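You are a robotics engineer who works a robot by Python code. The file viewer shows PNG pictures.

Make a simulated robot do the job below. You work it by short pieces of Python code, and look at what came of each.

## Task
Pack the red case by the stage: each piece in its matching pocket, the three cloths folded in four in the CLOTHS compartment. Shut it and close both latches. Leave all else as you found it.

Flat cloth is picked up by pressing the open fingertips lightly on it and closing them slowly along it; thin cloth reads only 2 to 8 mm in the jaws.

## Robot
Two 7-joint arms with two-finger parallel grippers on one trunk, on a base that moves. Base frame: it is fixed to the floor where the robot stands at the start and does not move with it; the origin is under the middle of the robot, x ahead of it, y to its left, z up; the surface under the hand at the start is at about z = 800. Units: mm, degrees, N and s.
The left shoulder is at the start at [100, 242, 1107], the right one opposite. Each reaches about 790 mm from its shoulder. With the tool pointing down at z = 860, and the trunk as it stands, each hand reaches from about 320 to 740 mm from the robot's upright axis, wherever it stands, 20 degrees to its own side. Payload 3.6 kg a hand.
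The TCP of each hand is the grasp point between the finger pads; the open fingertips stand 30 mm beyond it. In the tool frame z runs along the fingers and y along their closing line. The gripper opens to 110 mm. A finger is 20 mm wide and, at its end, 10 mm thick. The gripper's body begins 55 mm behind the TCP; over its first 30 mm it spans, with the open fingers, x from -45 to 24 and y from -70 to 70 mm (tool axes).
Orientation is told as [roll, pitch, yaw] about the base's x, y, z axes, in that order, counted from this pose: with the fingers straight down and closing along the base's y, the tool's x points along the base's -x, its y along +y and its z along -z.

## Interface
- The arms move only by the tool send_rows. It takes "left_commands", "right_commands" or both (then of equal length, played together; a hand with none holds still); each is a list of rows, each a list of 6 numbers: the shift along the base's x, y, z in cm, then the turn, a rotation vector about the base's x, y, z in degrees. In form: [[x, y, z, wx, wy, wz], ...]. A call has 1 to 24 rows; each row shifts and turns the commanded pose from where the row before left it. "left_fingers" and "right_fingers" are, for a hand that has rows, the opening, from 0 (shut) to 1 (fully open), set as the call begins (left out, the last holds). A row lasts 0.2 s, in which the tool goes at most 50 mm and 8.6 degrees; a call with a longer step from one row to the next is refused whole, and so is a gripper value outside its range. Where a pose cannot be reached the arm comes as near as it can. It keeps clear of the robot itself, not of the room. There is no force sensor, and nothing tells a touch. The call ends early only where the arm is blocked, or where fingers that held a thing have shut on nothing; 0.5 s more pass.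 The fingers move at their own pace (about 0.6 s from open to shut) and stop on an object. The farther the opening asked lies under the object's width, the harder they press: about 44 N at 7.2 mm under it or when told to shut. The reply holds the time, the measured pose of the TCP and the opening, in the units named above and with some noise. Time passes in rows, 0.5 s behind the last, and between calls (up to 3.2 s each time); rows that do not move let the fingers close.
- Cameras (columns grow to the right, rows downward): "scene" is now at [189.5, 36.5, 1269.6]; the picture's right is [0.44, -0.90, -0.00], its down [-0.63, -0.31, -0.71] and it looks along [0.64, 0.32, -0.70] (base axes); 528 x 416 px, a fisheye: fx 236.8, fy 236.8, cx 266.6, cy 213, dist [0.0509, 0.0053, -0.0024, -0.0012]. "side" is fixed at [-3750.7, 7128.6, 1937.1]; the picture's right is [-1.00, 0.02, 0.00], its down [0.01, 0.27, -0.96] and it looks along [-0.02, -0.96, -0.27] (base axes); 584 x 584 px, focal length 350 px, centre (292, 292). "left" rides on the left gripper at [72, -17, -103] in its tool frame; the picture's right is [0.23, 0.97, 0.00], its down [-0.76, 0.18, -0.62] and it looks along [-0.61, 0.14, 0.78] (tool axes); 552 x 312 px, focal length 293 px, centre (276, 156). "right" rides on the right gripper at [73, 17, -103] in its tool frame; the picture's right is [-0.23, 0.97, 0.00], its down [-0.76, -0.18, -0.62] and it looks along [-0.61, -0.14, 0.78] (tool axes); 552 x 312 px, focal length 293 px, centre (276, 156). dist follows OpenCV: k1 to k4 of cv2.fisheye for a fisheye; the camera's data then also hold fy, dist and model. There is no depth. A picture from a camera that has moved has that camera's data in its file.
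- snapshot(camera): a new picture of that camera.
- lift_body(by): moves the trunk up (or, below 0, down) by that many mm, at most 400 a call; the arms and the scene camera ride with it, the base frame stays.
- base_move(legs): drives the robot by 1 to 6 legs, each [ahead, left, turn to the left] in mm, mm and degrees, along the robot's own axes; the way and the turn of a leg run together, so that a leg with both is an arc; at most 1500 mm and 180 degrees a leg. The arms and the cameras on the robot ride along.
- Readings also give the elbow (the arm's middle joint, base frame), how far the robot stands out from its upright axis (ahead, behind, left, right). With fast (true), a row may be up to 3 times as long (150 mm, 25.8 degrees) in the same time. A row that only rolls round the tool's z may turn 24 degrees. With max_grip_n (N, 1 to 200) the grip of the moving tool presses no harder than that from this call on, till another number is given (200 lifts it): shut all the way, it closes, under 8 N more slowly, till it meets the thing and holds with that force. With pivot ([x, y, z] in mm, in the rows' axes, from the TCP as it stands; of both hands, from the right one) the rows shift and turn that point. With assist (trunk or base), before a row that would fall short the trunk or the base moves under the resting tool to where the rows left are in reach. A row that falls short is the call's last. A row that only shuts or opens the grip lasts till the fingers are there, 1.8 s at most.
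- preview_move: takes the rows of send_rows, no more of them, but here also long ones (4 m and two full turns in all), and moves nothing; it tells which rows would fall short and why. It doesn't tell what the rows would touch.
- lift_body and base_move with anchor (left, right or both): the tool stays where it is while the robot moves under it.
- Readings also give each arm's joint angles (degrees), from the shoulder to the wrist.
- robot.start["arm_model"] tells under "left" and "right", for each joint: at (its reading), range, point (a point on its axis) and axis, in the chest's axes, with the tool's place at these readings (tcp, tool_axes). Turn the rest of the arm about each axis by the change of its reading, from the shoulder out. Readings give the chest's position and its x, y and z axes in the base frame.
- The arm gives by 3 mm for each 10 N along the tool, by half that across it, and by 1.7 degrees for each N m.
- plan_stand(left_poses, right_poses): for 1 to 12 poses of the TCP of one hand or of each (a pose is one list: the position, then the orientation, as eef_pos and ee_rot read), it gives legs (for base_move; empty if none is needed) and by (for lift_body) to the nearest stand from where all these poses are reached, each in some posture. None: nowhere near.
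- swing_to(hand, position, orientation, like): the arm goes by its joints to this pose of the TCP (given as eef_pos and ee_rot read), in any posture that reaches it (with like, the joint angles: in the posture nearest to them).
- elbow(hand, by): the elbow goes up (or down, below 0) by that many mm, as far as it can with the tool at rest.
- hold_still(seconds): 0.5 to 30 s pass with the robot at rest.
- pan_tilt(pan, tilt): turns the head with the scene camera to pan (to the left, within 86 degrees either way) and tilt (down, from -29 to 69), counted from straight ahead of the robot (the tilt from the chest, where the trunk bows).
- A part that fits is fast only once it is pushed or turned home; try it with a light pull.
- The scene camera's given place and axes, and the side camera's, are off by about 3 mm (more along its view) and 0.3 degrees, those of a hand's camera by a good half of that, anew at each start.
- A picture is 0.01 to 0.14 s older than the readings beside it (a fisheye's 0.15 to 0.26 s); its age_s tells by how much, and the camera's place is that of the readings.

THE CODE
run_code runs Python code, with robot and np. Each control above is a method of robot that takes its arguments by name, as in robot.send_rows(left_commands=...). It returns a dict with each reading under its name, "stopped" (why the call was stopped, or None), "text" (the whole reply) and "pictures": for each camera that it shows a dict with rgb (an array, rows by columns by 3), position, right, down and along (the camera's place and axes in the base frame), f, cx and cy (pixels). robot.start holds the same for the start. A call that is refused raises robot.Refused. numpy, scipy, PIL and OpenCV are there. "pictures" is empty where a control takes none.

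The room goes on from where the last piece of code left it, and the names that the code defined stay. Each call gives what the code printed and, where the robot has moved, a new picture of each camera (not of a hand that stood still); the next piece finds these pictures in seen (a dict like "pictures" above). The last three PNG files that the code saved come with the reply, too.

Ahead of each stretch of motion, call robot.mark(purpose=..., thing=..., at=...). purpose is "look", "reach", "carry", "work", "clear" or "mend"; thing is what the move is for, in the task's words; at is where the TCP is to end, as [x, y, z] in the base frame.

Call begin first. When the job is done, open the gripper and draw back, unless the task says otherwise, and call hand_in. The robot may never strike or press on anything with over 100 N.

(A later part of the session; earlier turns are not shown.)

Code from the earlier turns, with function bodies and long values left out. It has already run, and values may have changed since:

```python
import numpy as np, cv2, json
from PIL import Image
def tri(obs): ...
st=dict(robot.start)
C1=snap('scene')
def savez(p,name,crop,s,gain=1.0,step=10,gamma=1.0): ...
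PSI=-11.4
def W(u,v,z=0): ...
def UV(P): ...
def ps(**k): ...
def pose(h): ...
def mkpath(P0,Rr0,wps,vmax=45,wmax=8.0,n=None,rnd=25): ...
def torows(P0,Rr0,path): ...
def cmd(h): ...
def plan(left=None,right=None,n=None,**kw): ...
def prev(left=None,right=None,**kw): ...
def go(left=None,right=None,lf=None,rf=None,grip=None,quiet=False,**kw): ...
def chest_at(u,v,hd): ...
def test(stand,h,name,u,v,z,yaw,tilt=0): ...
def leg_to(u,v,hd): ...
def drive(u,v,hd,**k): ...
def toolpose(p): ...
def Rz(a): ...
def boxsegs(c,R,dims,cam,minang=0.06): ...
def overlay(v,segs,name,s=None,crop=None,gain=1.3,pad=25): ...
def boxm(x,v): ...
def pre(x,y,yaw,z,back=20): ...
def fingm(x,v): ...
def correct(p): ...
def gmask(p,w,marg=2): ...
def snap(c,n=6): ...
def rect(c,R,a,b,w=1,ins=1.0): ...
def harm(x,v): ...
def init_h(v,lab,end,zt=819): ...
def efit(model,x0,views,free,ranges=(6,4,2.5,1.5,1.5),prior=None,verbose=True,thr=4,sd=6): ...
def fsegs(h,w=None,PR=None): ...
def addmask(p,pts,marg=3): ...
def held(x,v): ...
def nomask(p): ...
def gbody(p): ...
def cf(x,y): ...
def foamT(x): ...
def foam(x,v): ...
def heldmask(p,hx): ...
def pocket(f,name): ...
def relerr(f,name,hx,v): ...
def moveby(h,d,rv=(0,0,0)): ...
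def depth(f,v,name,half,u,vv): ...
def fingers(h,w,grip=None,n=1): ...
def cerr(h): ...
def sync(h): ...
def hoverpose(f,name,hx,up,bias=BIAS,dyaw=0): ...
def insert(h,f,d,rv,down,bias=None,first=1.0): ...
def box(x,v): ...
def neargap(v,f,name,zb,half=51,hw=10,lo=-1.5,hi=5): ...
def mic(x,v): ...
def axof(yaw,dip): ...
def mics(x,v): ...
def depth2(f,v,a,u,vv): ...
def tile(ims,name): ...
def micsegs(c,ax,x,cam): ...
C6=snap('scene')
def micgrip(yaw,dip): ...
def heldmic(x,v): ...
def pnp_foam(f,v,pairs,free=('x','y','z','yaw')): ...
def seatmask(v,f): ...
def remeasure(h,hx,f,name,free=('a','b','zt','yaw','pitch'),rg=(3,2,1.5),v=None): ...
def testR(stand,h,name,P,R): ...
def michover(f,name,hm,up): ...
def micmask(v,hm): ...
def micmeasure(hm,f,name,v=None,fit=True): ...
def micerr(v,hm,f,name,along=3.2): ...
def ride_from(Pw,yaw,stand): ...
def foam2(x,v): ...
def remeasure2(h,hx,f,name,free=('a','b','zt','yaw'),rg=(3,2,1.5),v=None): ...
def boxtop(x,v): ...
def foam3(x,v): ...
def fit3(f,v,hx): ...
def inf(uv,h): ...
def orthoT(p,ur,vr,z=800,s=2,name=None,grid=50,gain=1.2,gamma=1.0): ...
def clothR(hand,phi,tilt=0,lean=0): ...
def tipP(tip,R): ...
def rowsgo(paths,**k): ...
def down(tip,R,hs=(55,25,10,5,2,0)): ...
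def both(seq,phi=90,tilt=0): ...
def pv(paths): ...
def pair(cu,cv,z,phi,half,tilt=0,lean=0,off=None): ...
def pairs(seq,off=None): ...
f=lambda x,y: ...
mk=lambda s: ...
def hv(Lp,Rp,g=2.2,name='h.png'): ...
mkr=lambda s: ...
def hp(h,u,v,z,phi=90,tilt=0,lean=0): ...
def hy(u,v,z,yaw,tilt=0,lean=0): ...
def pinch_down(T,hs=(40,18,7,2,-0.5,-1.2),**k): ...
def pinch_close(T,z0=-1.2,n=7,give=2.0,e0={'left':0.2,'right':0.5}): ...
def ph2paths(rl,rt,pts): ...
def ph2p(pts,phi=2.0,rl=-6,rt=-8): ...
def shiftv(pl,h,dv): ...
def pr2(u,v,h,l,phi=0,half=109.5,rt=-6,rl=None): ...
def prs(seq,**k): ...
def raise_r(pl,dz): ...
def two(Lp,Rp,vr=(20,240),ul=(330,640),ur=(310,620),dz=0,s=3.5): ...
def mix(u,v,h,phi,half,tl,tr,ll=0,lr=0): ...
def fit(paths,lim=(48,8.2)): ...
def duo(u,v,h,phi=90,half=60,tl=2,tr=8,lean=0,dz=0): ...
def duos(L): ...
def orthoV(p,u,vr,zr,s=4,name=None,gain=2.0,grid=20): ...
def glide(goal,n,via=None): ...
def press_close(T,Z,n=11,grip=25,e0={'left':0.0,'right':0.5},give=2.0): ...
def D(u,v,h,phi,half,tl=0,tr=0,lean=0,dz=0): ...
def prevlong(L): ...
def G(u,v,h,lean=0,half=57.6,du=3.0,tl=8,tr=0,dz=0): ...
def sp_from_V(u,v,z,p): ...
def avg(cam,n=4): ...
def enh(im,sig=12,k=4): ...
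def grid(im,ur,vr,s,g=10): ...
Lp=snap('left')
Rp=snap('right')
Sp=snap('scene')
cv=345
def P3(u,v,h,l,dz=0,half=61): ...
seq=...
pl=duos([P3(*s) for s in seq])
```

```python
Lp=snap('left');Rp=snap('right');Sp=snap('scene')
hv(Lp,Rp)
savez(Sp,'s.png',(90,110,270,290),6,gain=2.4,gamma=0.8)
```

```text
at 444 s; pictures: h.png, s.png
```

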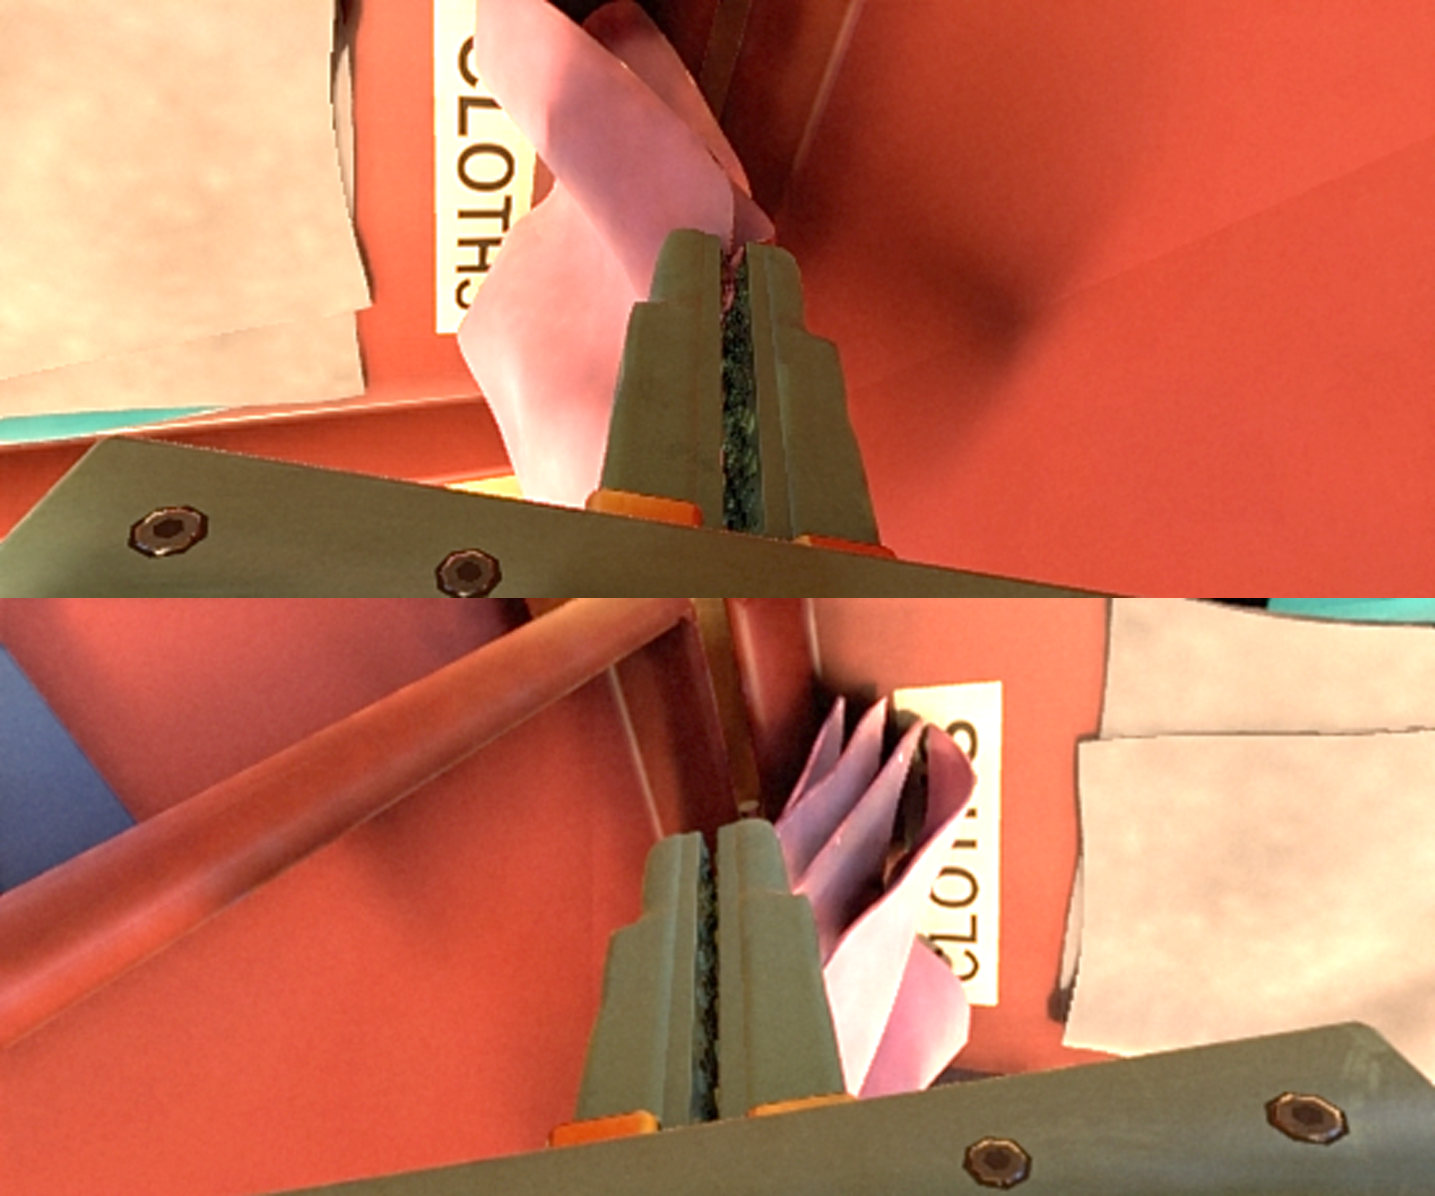

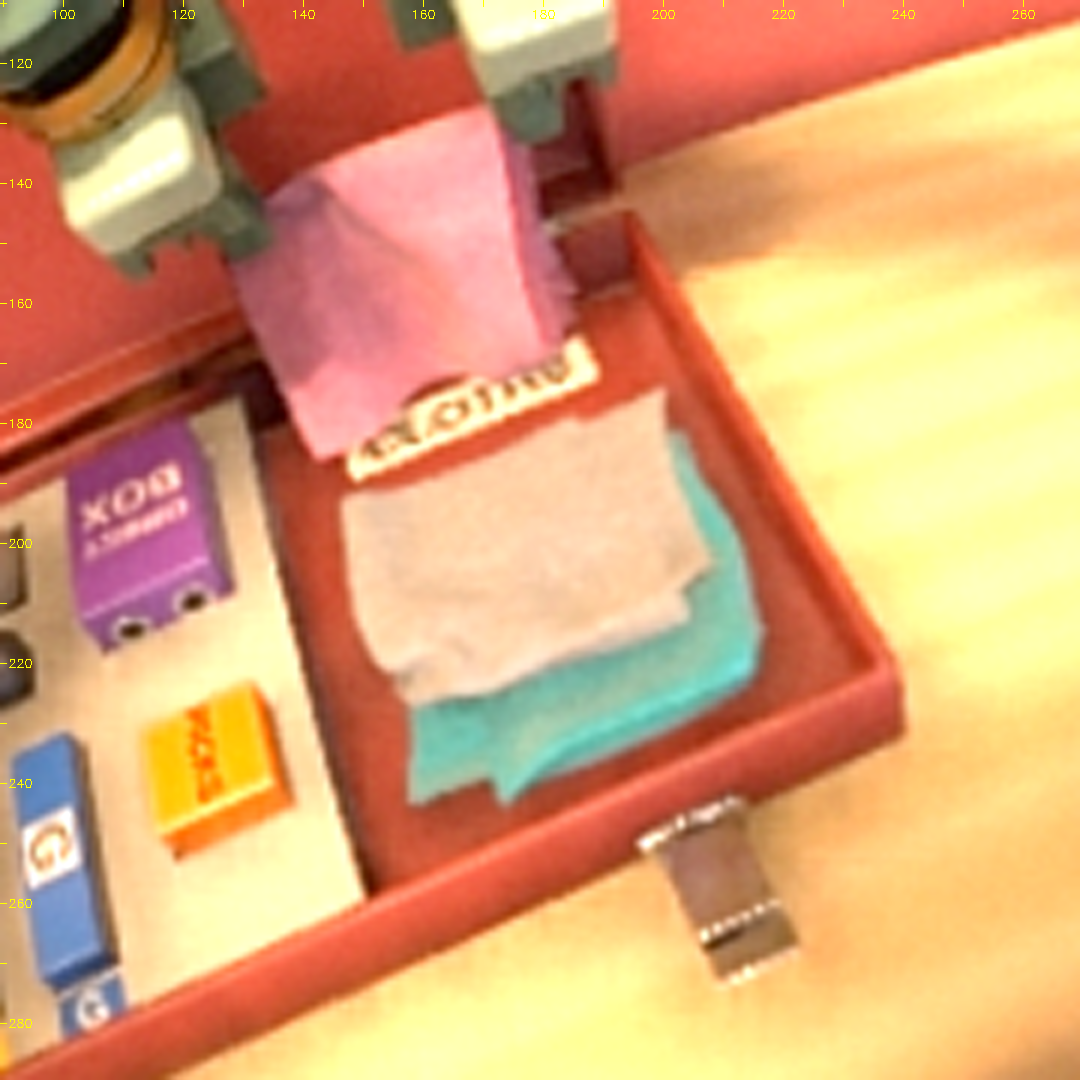

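```python
seq=[(839,116,3),(835,110,4),(828,106,4),(818,103,4),(807,101,4),(796,99,4),(785,97,4),(774,94,4)]
pl=duos([P3(u,cv,h,-24,dz=d) for u,h,d in seq])
if pv(pl): rowsgo(pl)
Lp=snap('left');Rp=snap('right');Sp=snap('scene')
hv(Lp,Rp)
savez(Sp,'s.png',(90,110,270,290),6,gain=2.4,gamma=0.8)
```

```text
every row is in reach
left [759.4 408.9 924.8] err [-1.  -1.1 -0.9] w 3.2 q [109, 18, -100, 88, 97, -80, 5] 445.6
right [763.2 282.3 926.5] err [-0.7 -1.6  0.3] w 1.9 q [98, 25, -84, 91, 94, -100, 8] 445.6
at 446 s; pictures: scene, right, left, side, h.png, s.png
```

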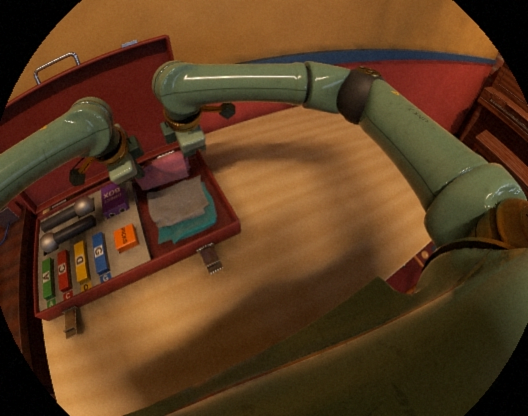

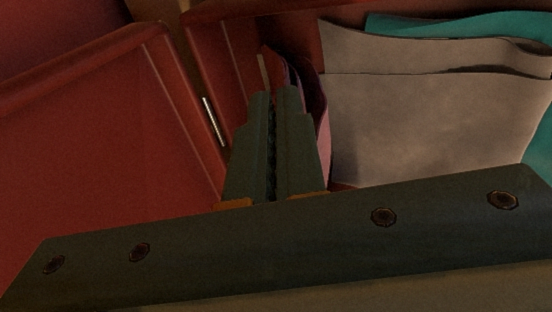

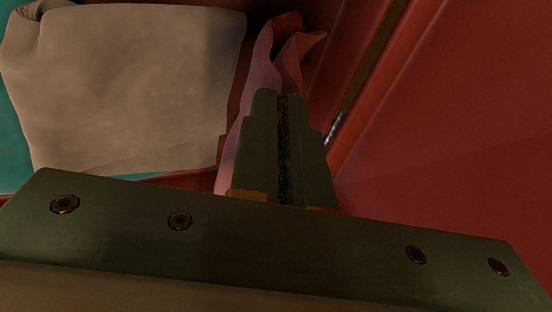

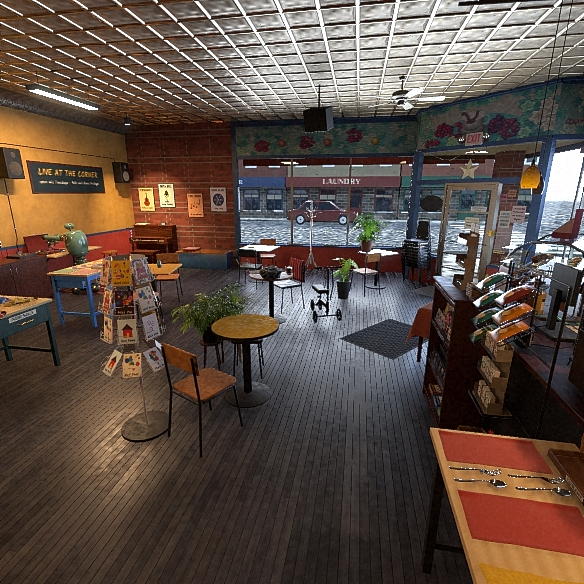

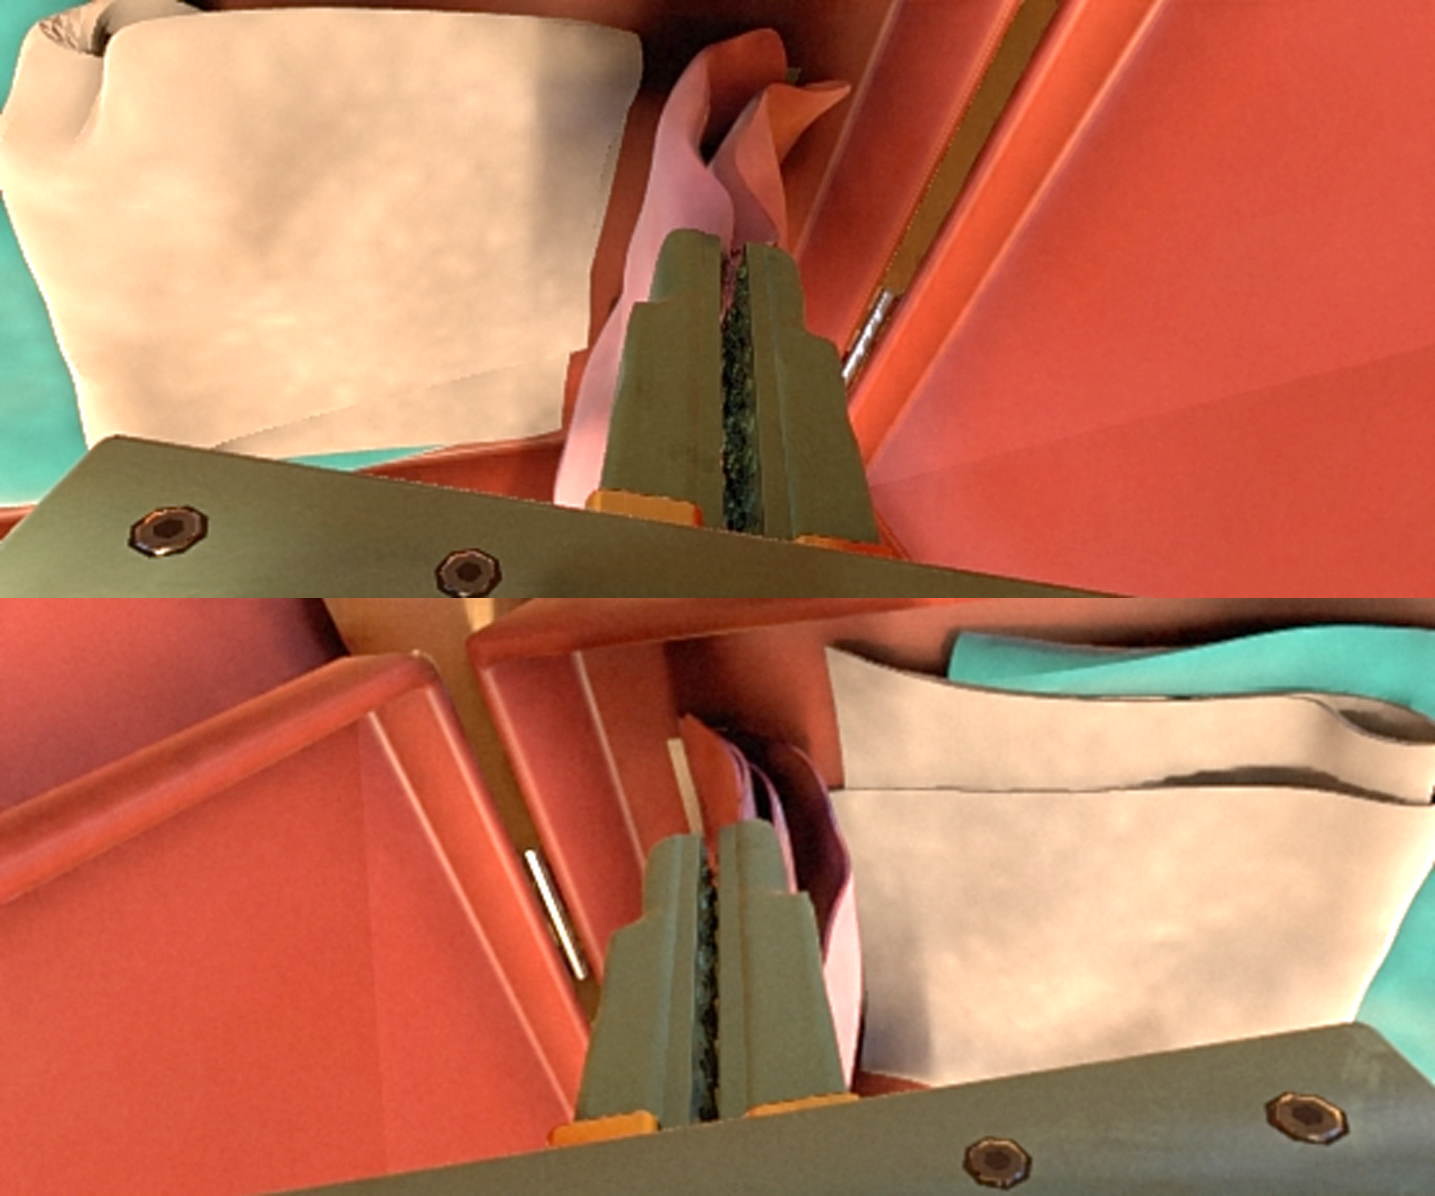

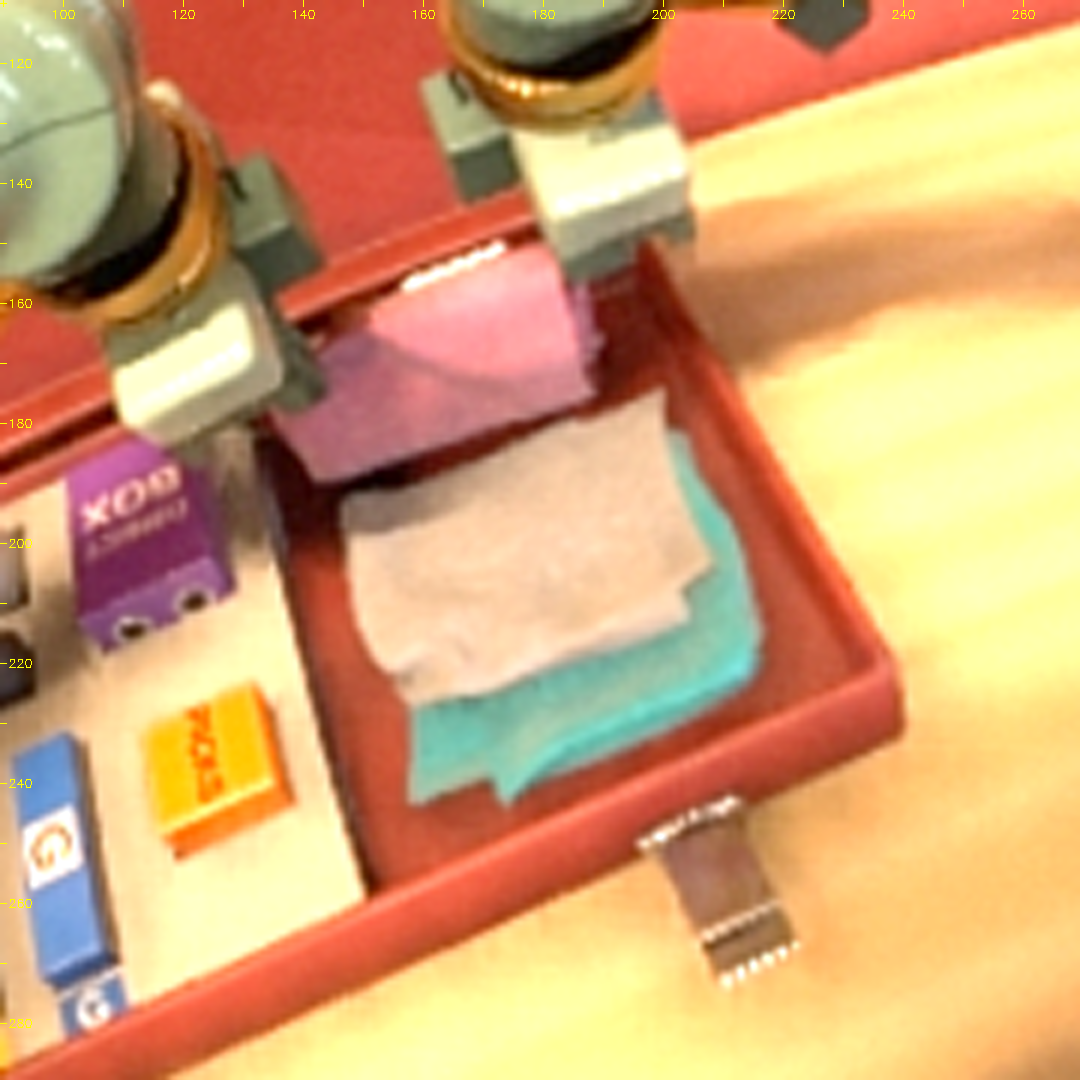

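```python
seq=[(763,90,4),(752,85,4),(741,78,4),(731,70,4),(723,61,4),(716,53,3),(711,46,3),(708,42,2)]
pl=duos([P3(u,cv,h,-24,dz=d) for u,h,d in seq])
if pv(pl): rowsgo(pl)
Lp=snap('left');Rp=snap('right');Sp=snap('scene')
hv(Lp,Rp)
```

```text
every row is in reach
left [693.8 409.6 873.7] err [-0.4 -0.5 -0. ] w 3.2 q [106, 22, -105, 104, 87, -78, 20] 447.7
right [696.7 282.3 872.7] err [-1.1 -1.5  0.5] w 1.9 q [93, 30, -89, 107, 87, -100, 20] 447.7
at 448 s; pictures: scene, right, left, side, h.png
```

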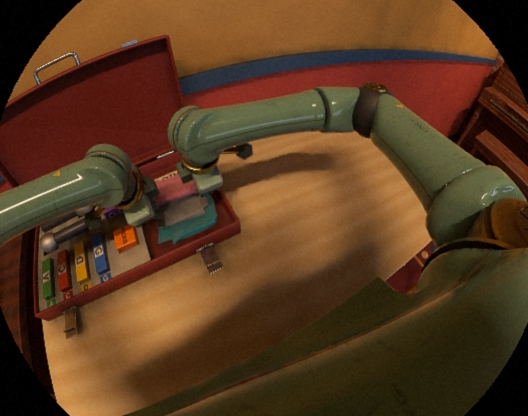

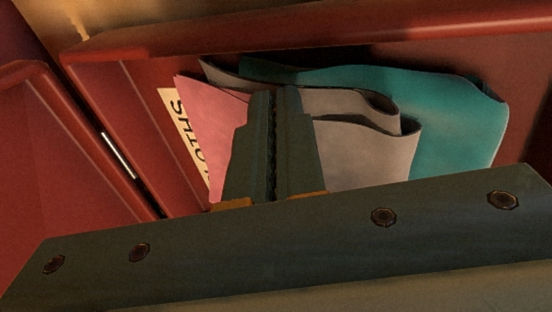

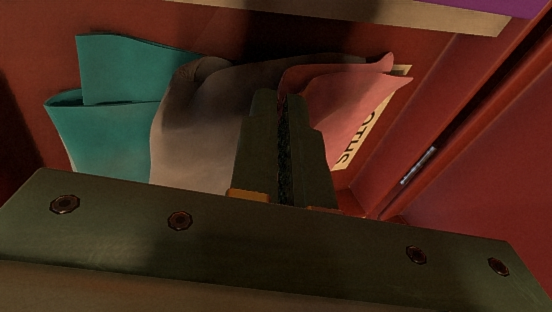

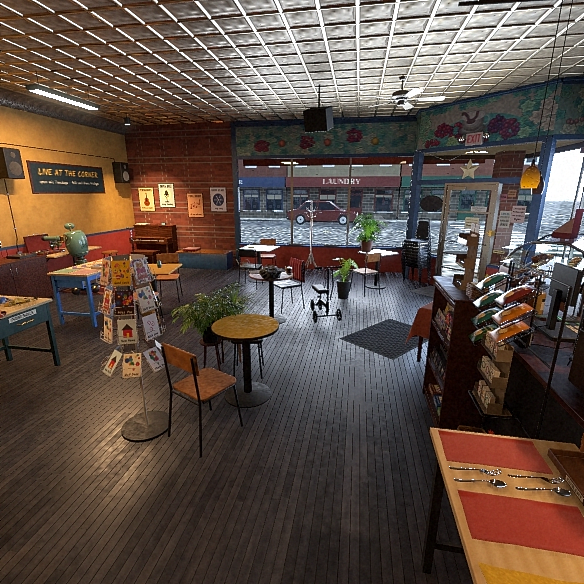

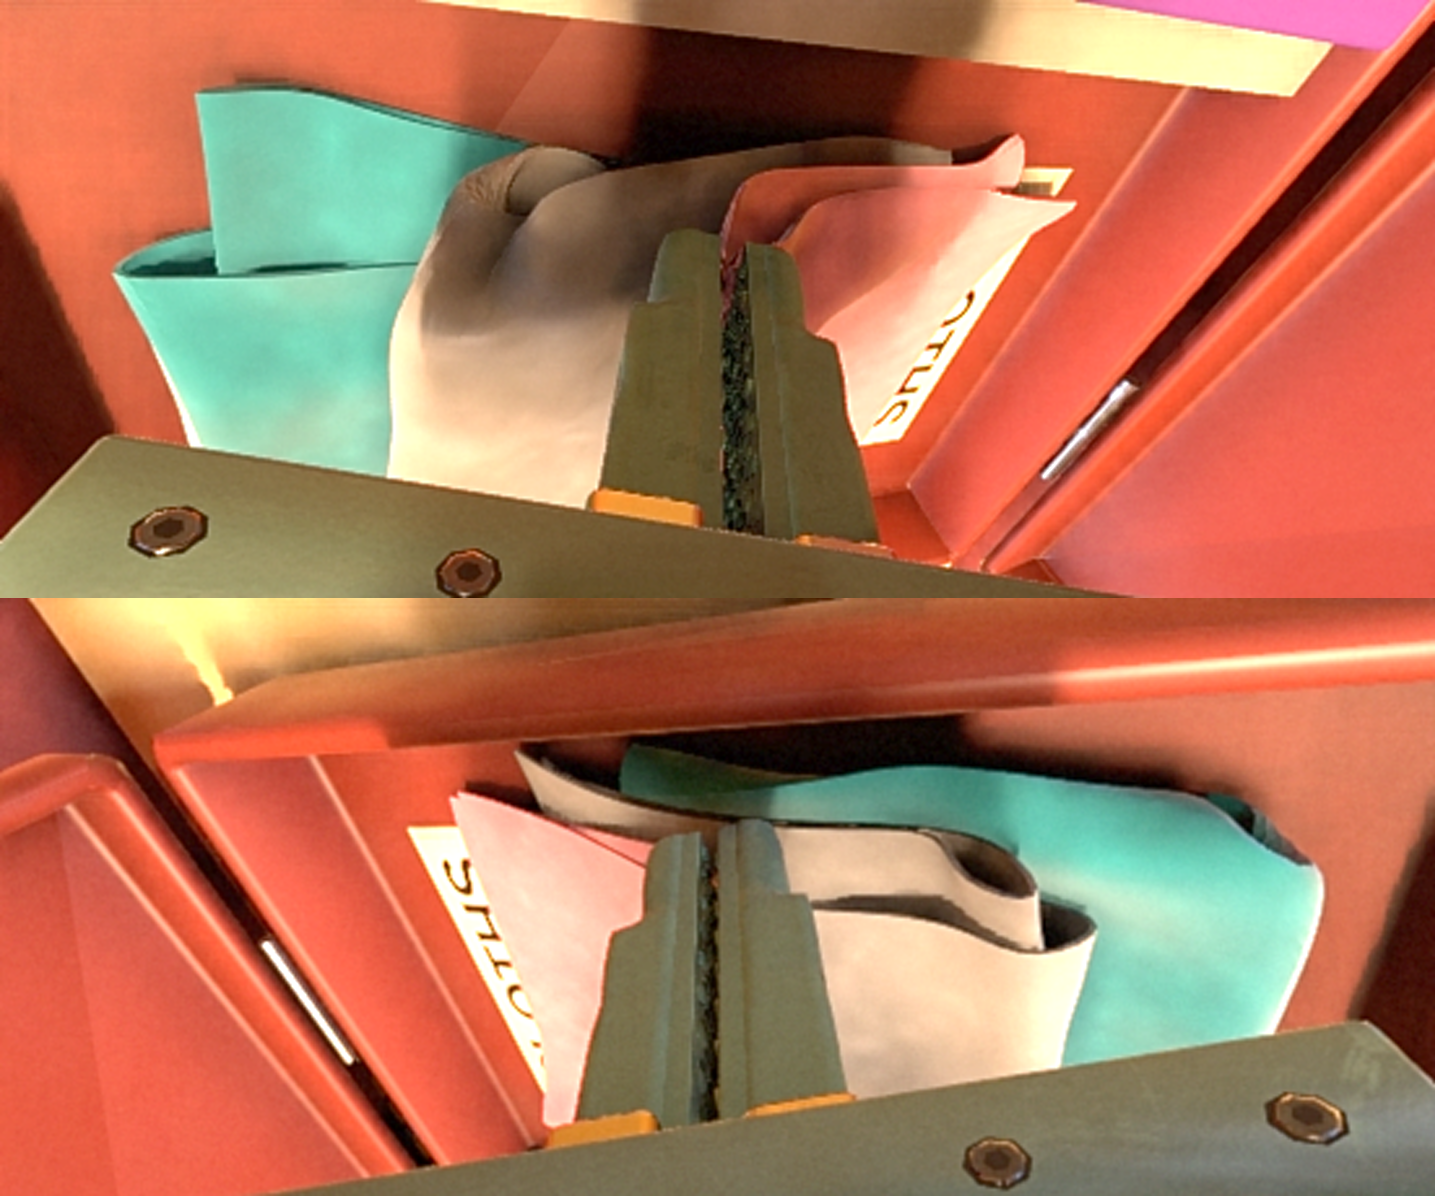

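```python
robot.mark(purpose='clear',thing='pink cloth',at=W(650,345,950).tolist())
a=P3(707,cv,40,-24,dz=2)
rowsgo({h:[a[h]]*2 for h in a},left_fingers=22/110,right_fingers=22/110)
seq=[(702,46,-24,2),(695,56,-23,2),(686,70,-21,2),(676,88,-18,2),(666,108,-15,2)]
pl=duos([P3(u,cv,h,l,half=61+2.5*i,dz=d) for i,(u,h,l,d) in enumerate(seq)])
if pv(pl): rowsgo(pl)
Lp=snap('left');Rp=snap('right');Sp=snap('scene')
hv(Lp,Rp,g=1.8)
two(Lp,Rp,vr=(240,460),ul=(570,870),ur=(570,870),dz=20)
```

```text
left [692.8 409.1 871.8] err [-0.6 -1.   0.1] w 22.3 q [106, 22, -105, 104, 87, -78, 20] 448.6
right [696.4 282.4 870.2] err [-0.4 -1.5 -0. ] w 21.8 q [93, 29, -89, 107, 87, -100, 21] 448.6
every row is in reach
left [656.2 419.2 941.1] err [-0.6 -0.9 -0.2] w 22.3 q [116, 25, -101, 108, 109, -85, 18] 450.2
right [659.5 272.9 939.9] err [-0.7 -0.9  0.1] w 21.8 q [104, 32, -88, 111, 111, -108, 24] 450.2
at 450 s; pictures: scene, right, left, side, h.png, a.png
```

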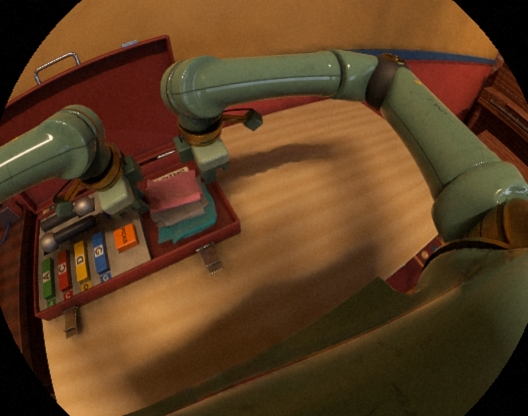

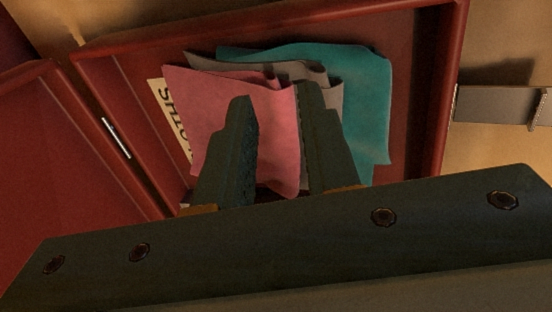

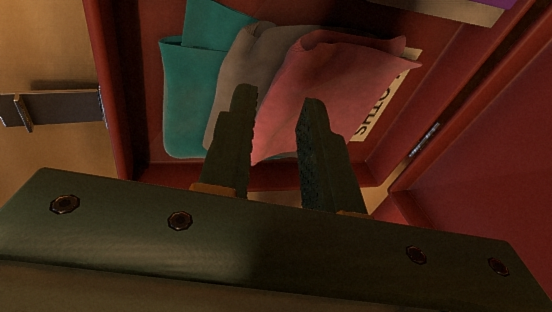

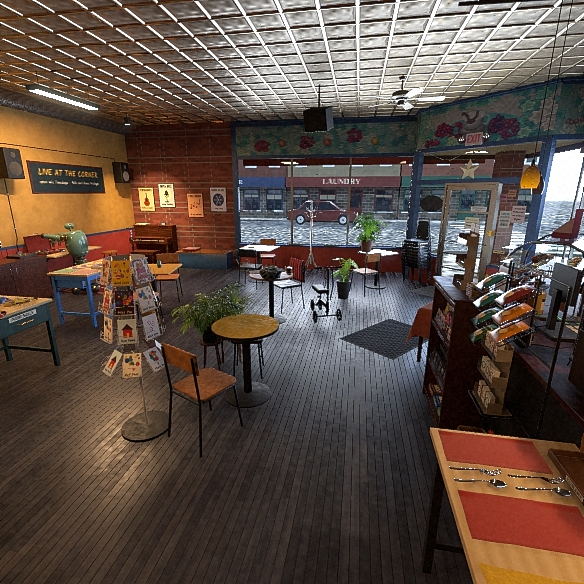

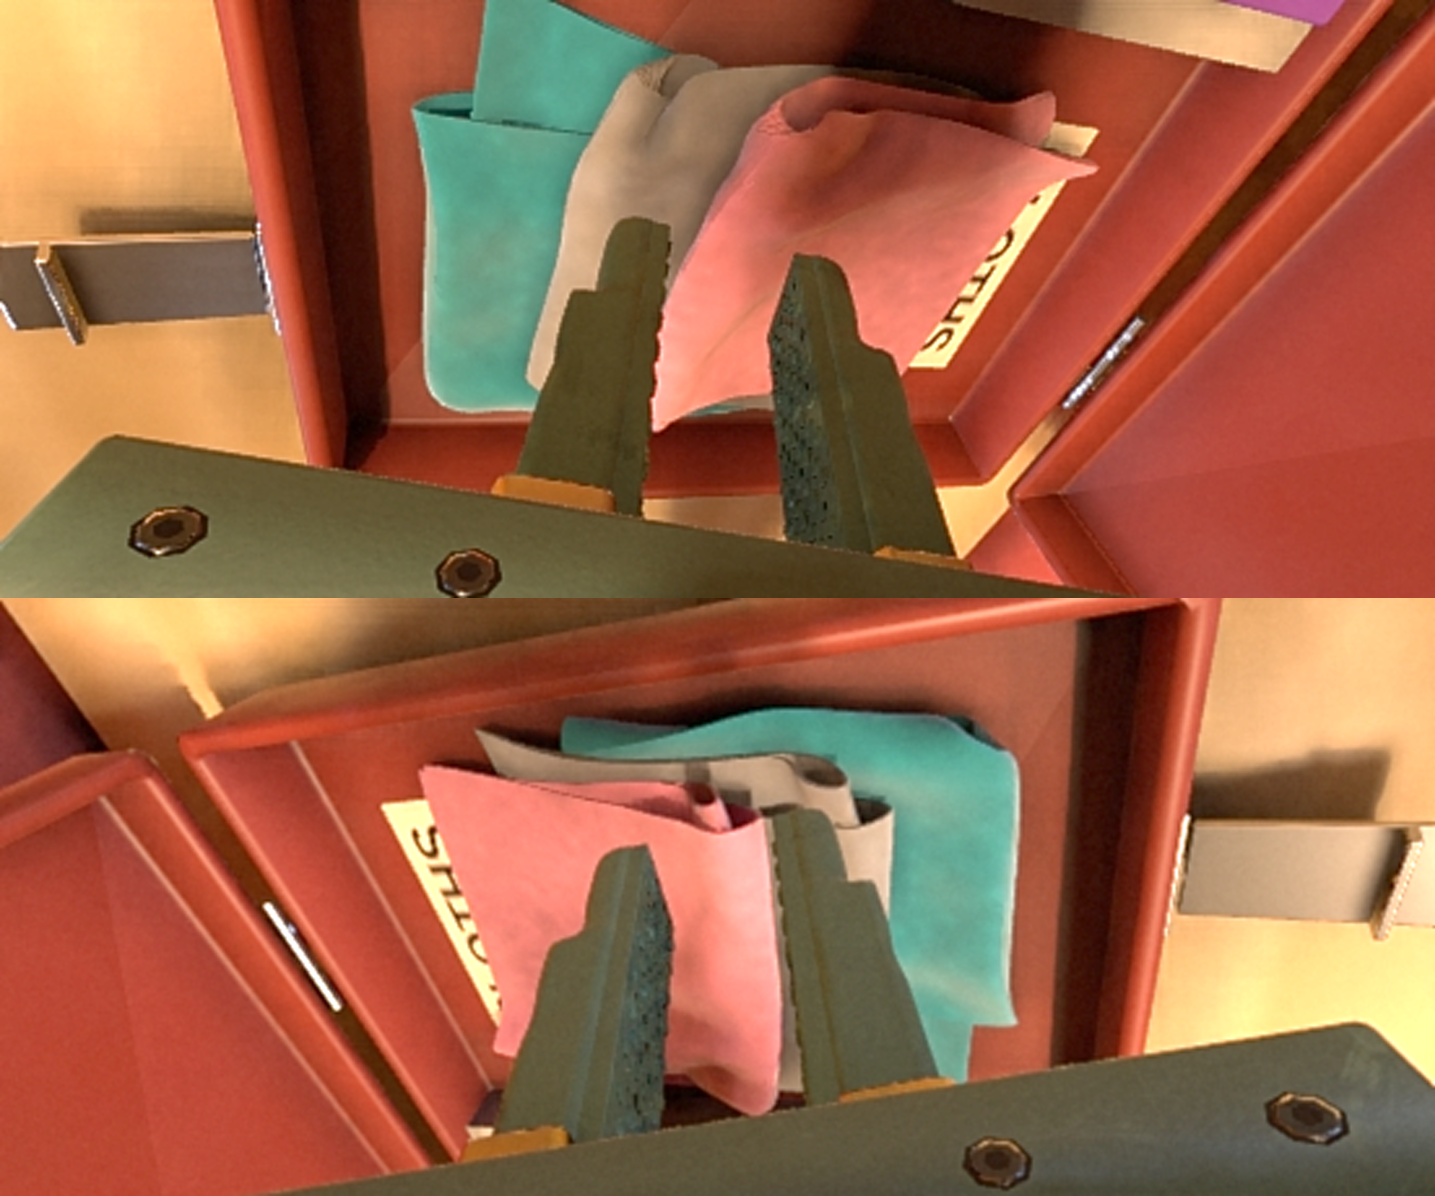

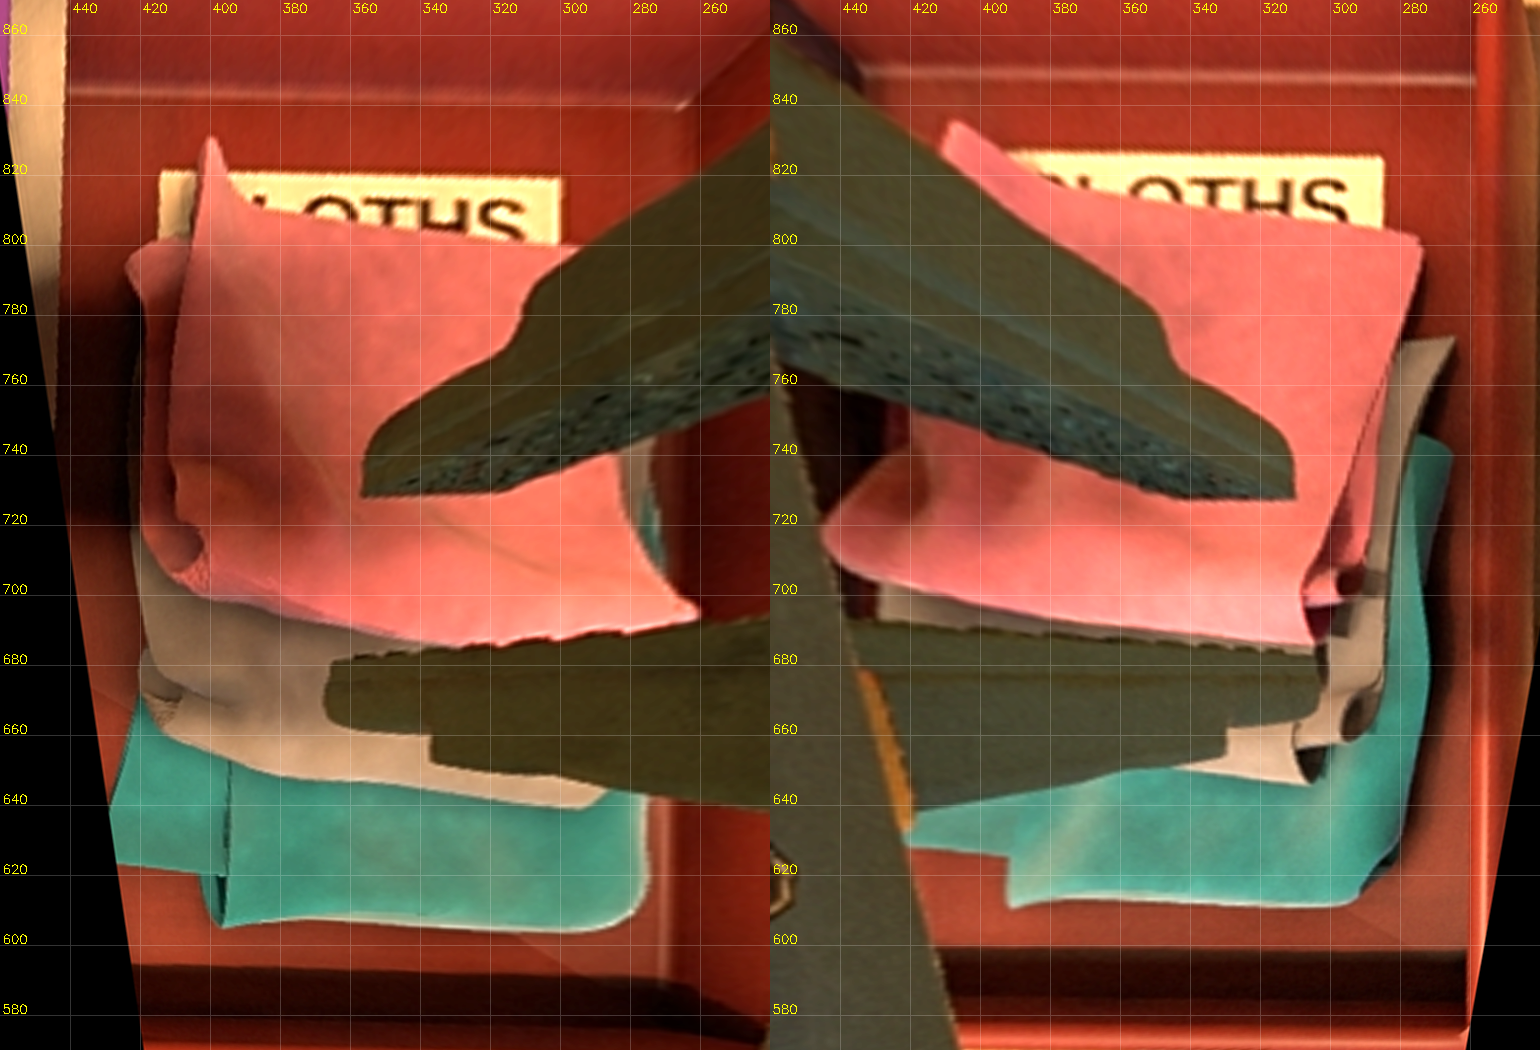

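```python
LpK,RpK=Lp,Rp
for nm,a,b in (('near right',(657,430),(760,817-598)),('near left',(790,128),(760,1112-598)),('far left',(1097,168),(496,1050-598))):
    P,e=tri([(Lp,a[0]/2.6,a[1]/2.6),(Rp,b[0]/2.6,b[1]/2.6)]);print(nm,UV(P).round(0),np.round(e,1).tolist())
S1=avg('scene',4)
savez(S1,'s.png',(0,20,200,200),7,gain=2.2,gamma=0.7)
for n in ('C1','C5','C6','L1','L14','L17','L20','L25','L26','R6'):
    p=globals()[n];print(n,UV(p['position']).round(0),(Rz(-PSI)@np.array(p['along'])).round(2))
ims=[cv2.resize(np.clip(255*(globals()[n]['rgb']*1.8/255.)**.8,0,255).astype(np.uint8),(660,420)) for n in ('C1','C5','C6','L1','L14','L17','L20','L25','L26')]
Image.fromarray(np.vstack([np.hstack(ims[i:i+3]) for i in (0,3,6)])).save('a.png')
```

```text
near right [682. 292. 849.] [[-4.1, -0.8], [-5.5, 1.6]]
near left [702. 414. 846.] [[0.7, 0.2], [0.5, -0.1]]
far left [828. 402. 827.] [[-0.2, -0.1], [-0.1, 0.1]]
C1 [ 178.   74. 1270.] [ 0.56  0.44 -0.7 ]
C5 [ 318.  462. 1255.] [ 0.57 -0.06 -0.82]
C6 [ 317.  461. 1256.] [ 0.57 -0.06 -0.82]
L1 [ 377.  559. 1113.] [ 0.82  0.13 -0.56]
L14 [423. 408. 996.] [ 0.6   0.16 -0.78]
L17 [ 367.  758. 1015.] [ 0.13 -0.62 -0.78]
L20 [ 372.  765. 1031.] [ 0.12 -0.66 -0.74]
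L25 [ 460.  766. 1013.] [ 0.11 -0.61 -0.78]
L26 [459. 744. 939.] [ 0.12 -0.67 -0.73]
R6 [ 546.   50. 1076.] [ 0.45  0.43 -0.79]
at 450 s; pictures: s.png, a.png
```

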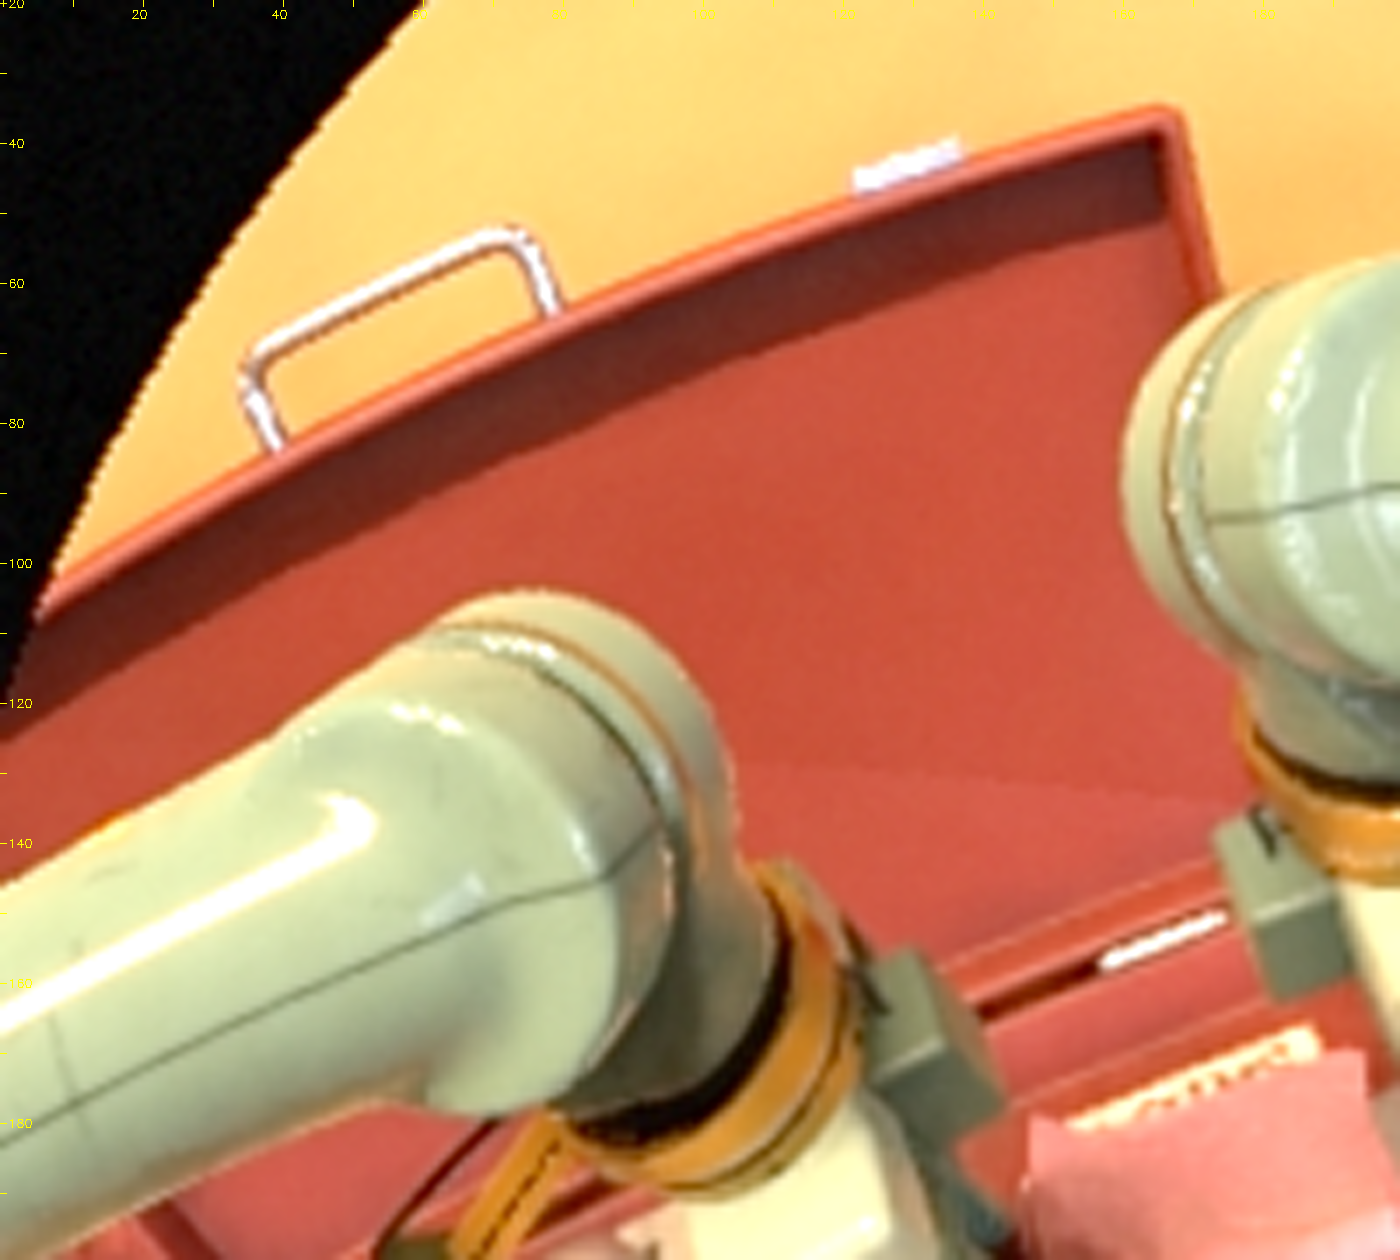

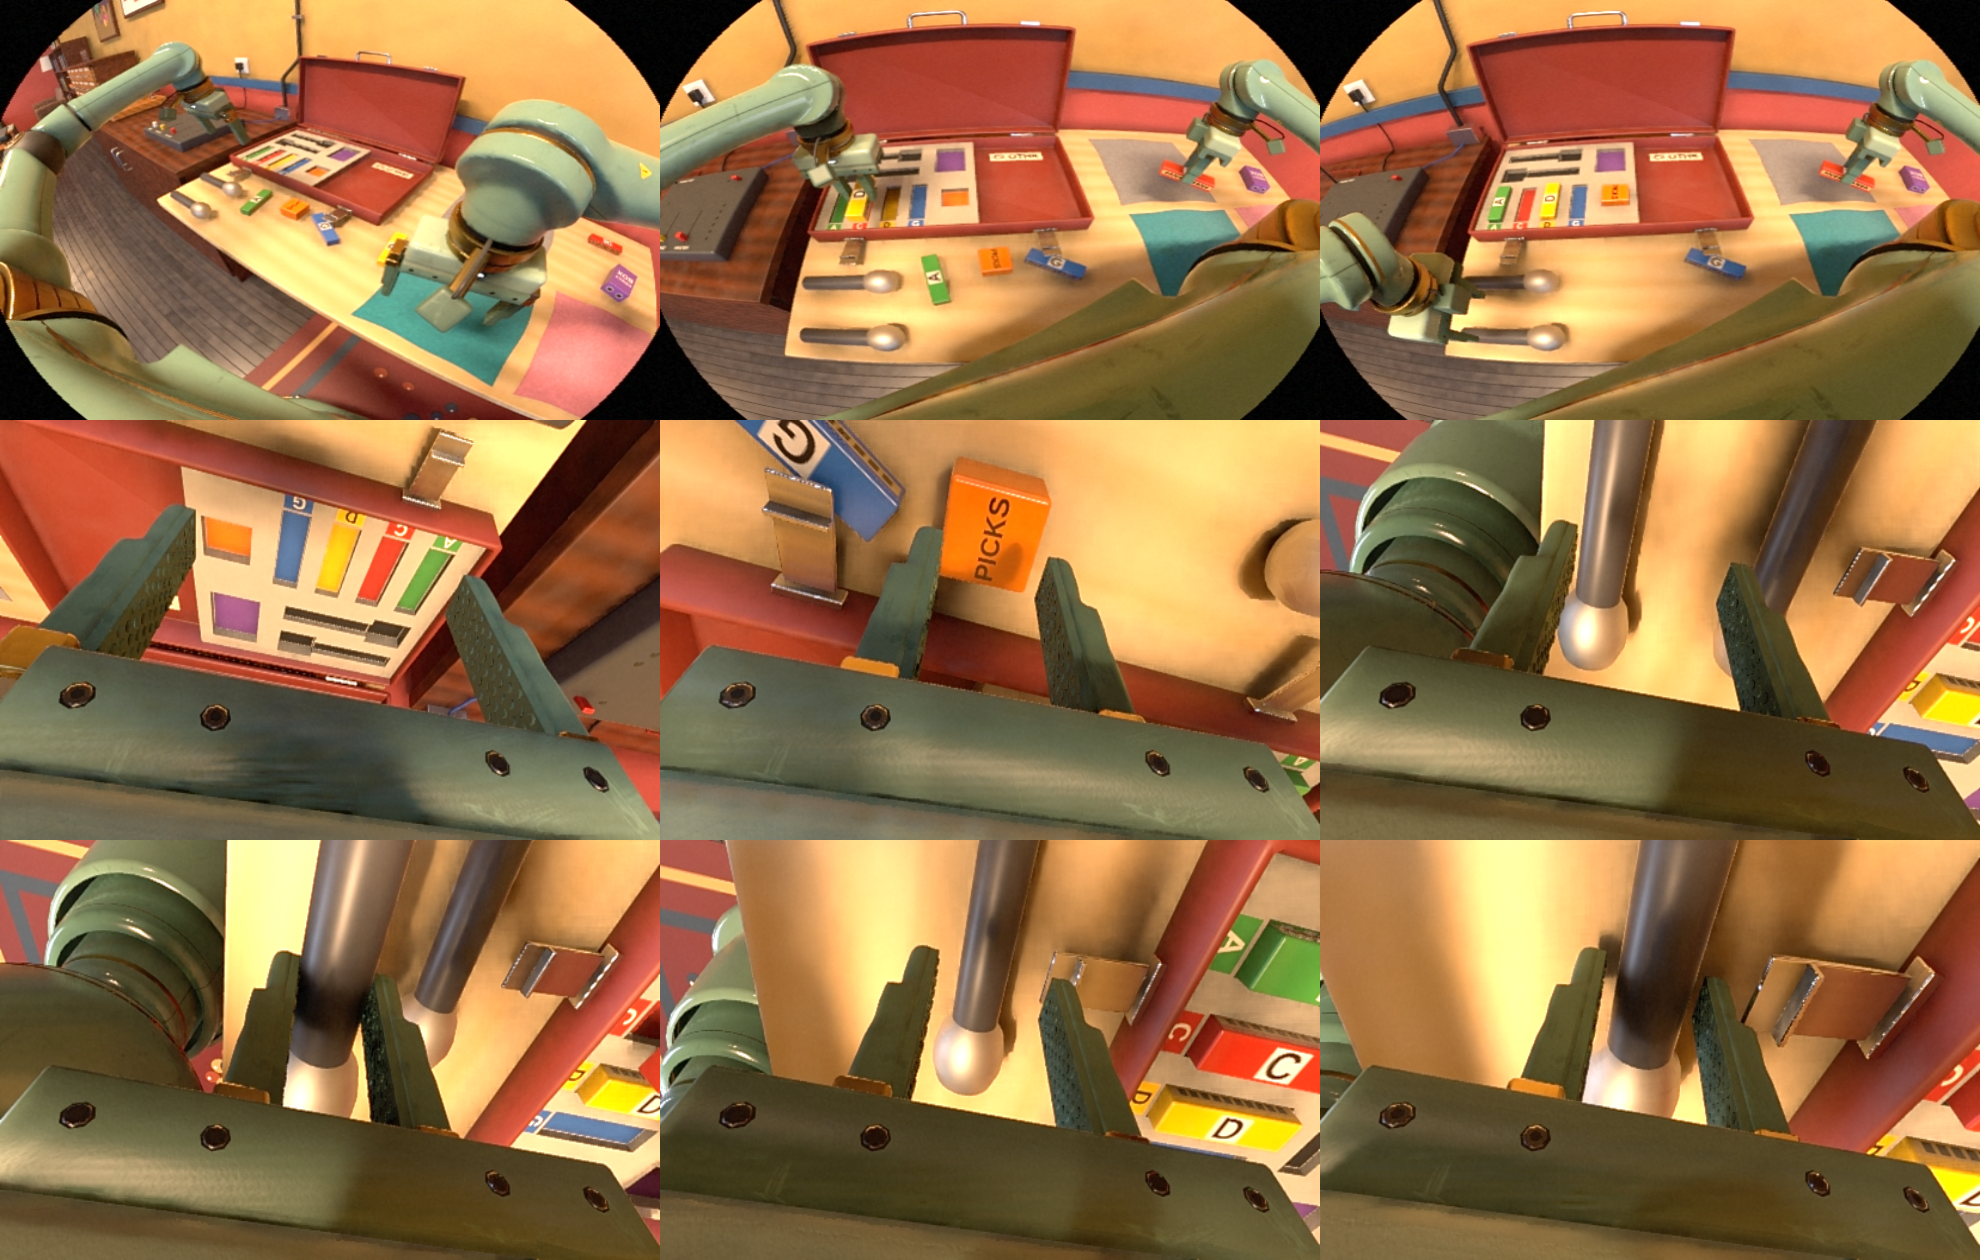

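```python
savez(C1,'a.png',(230,30,390,110),9,gain=1.8,gamma=0.8)
savez(C6,'b.png',(110,0,350,70),7,gain=1.8,gamma=0.8)
a=np.clip(255*(LpK['rgb'][110:230,380:480]*2.6/255.)**.8,0,255).astype(np.uint8)
savez(LpK,'c.png',(370,100,490,220),8,gain=2.6,gamma=.8);savez(RpK,'d.png',(50,50,190,230),5.33334,gain=2.4,gamma=.8)
Image.fromarray(np.hstack([np.array(Image.open('c.png'))[:960],np.array(Image.open('d.png'))[:960]])).save('h.png')
```

```text
at 450 s; pictures: c.png, d.png, h.png
```

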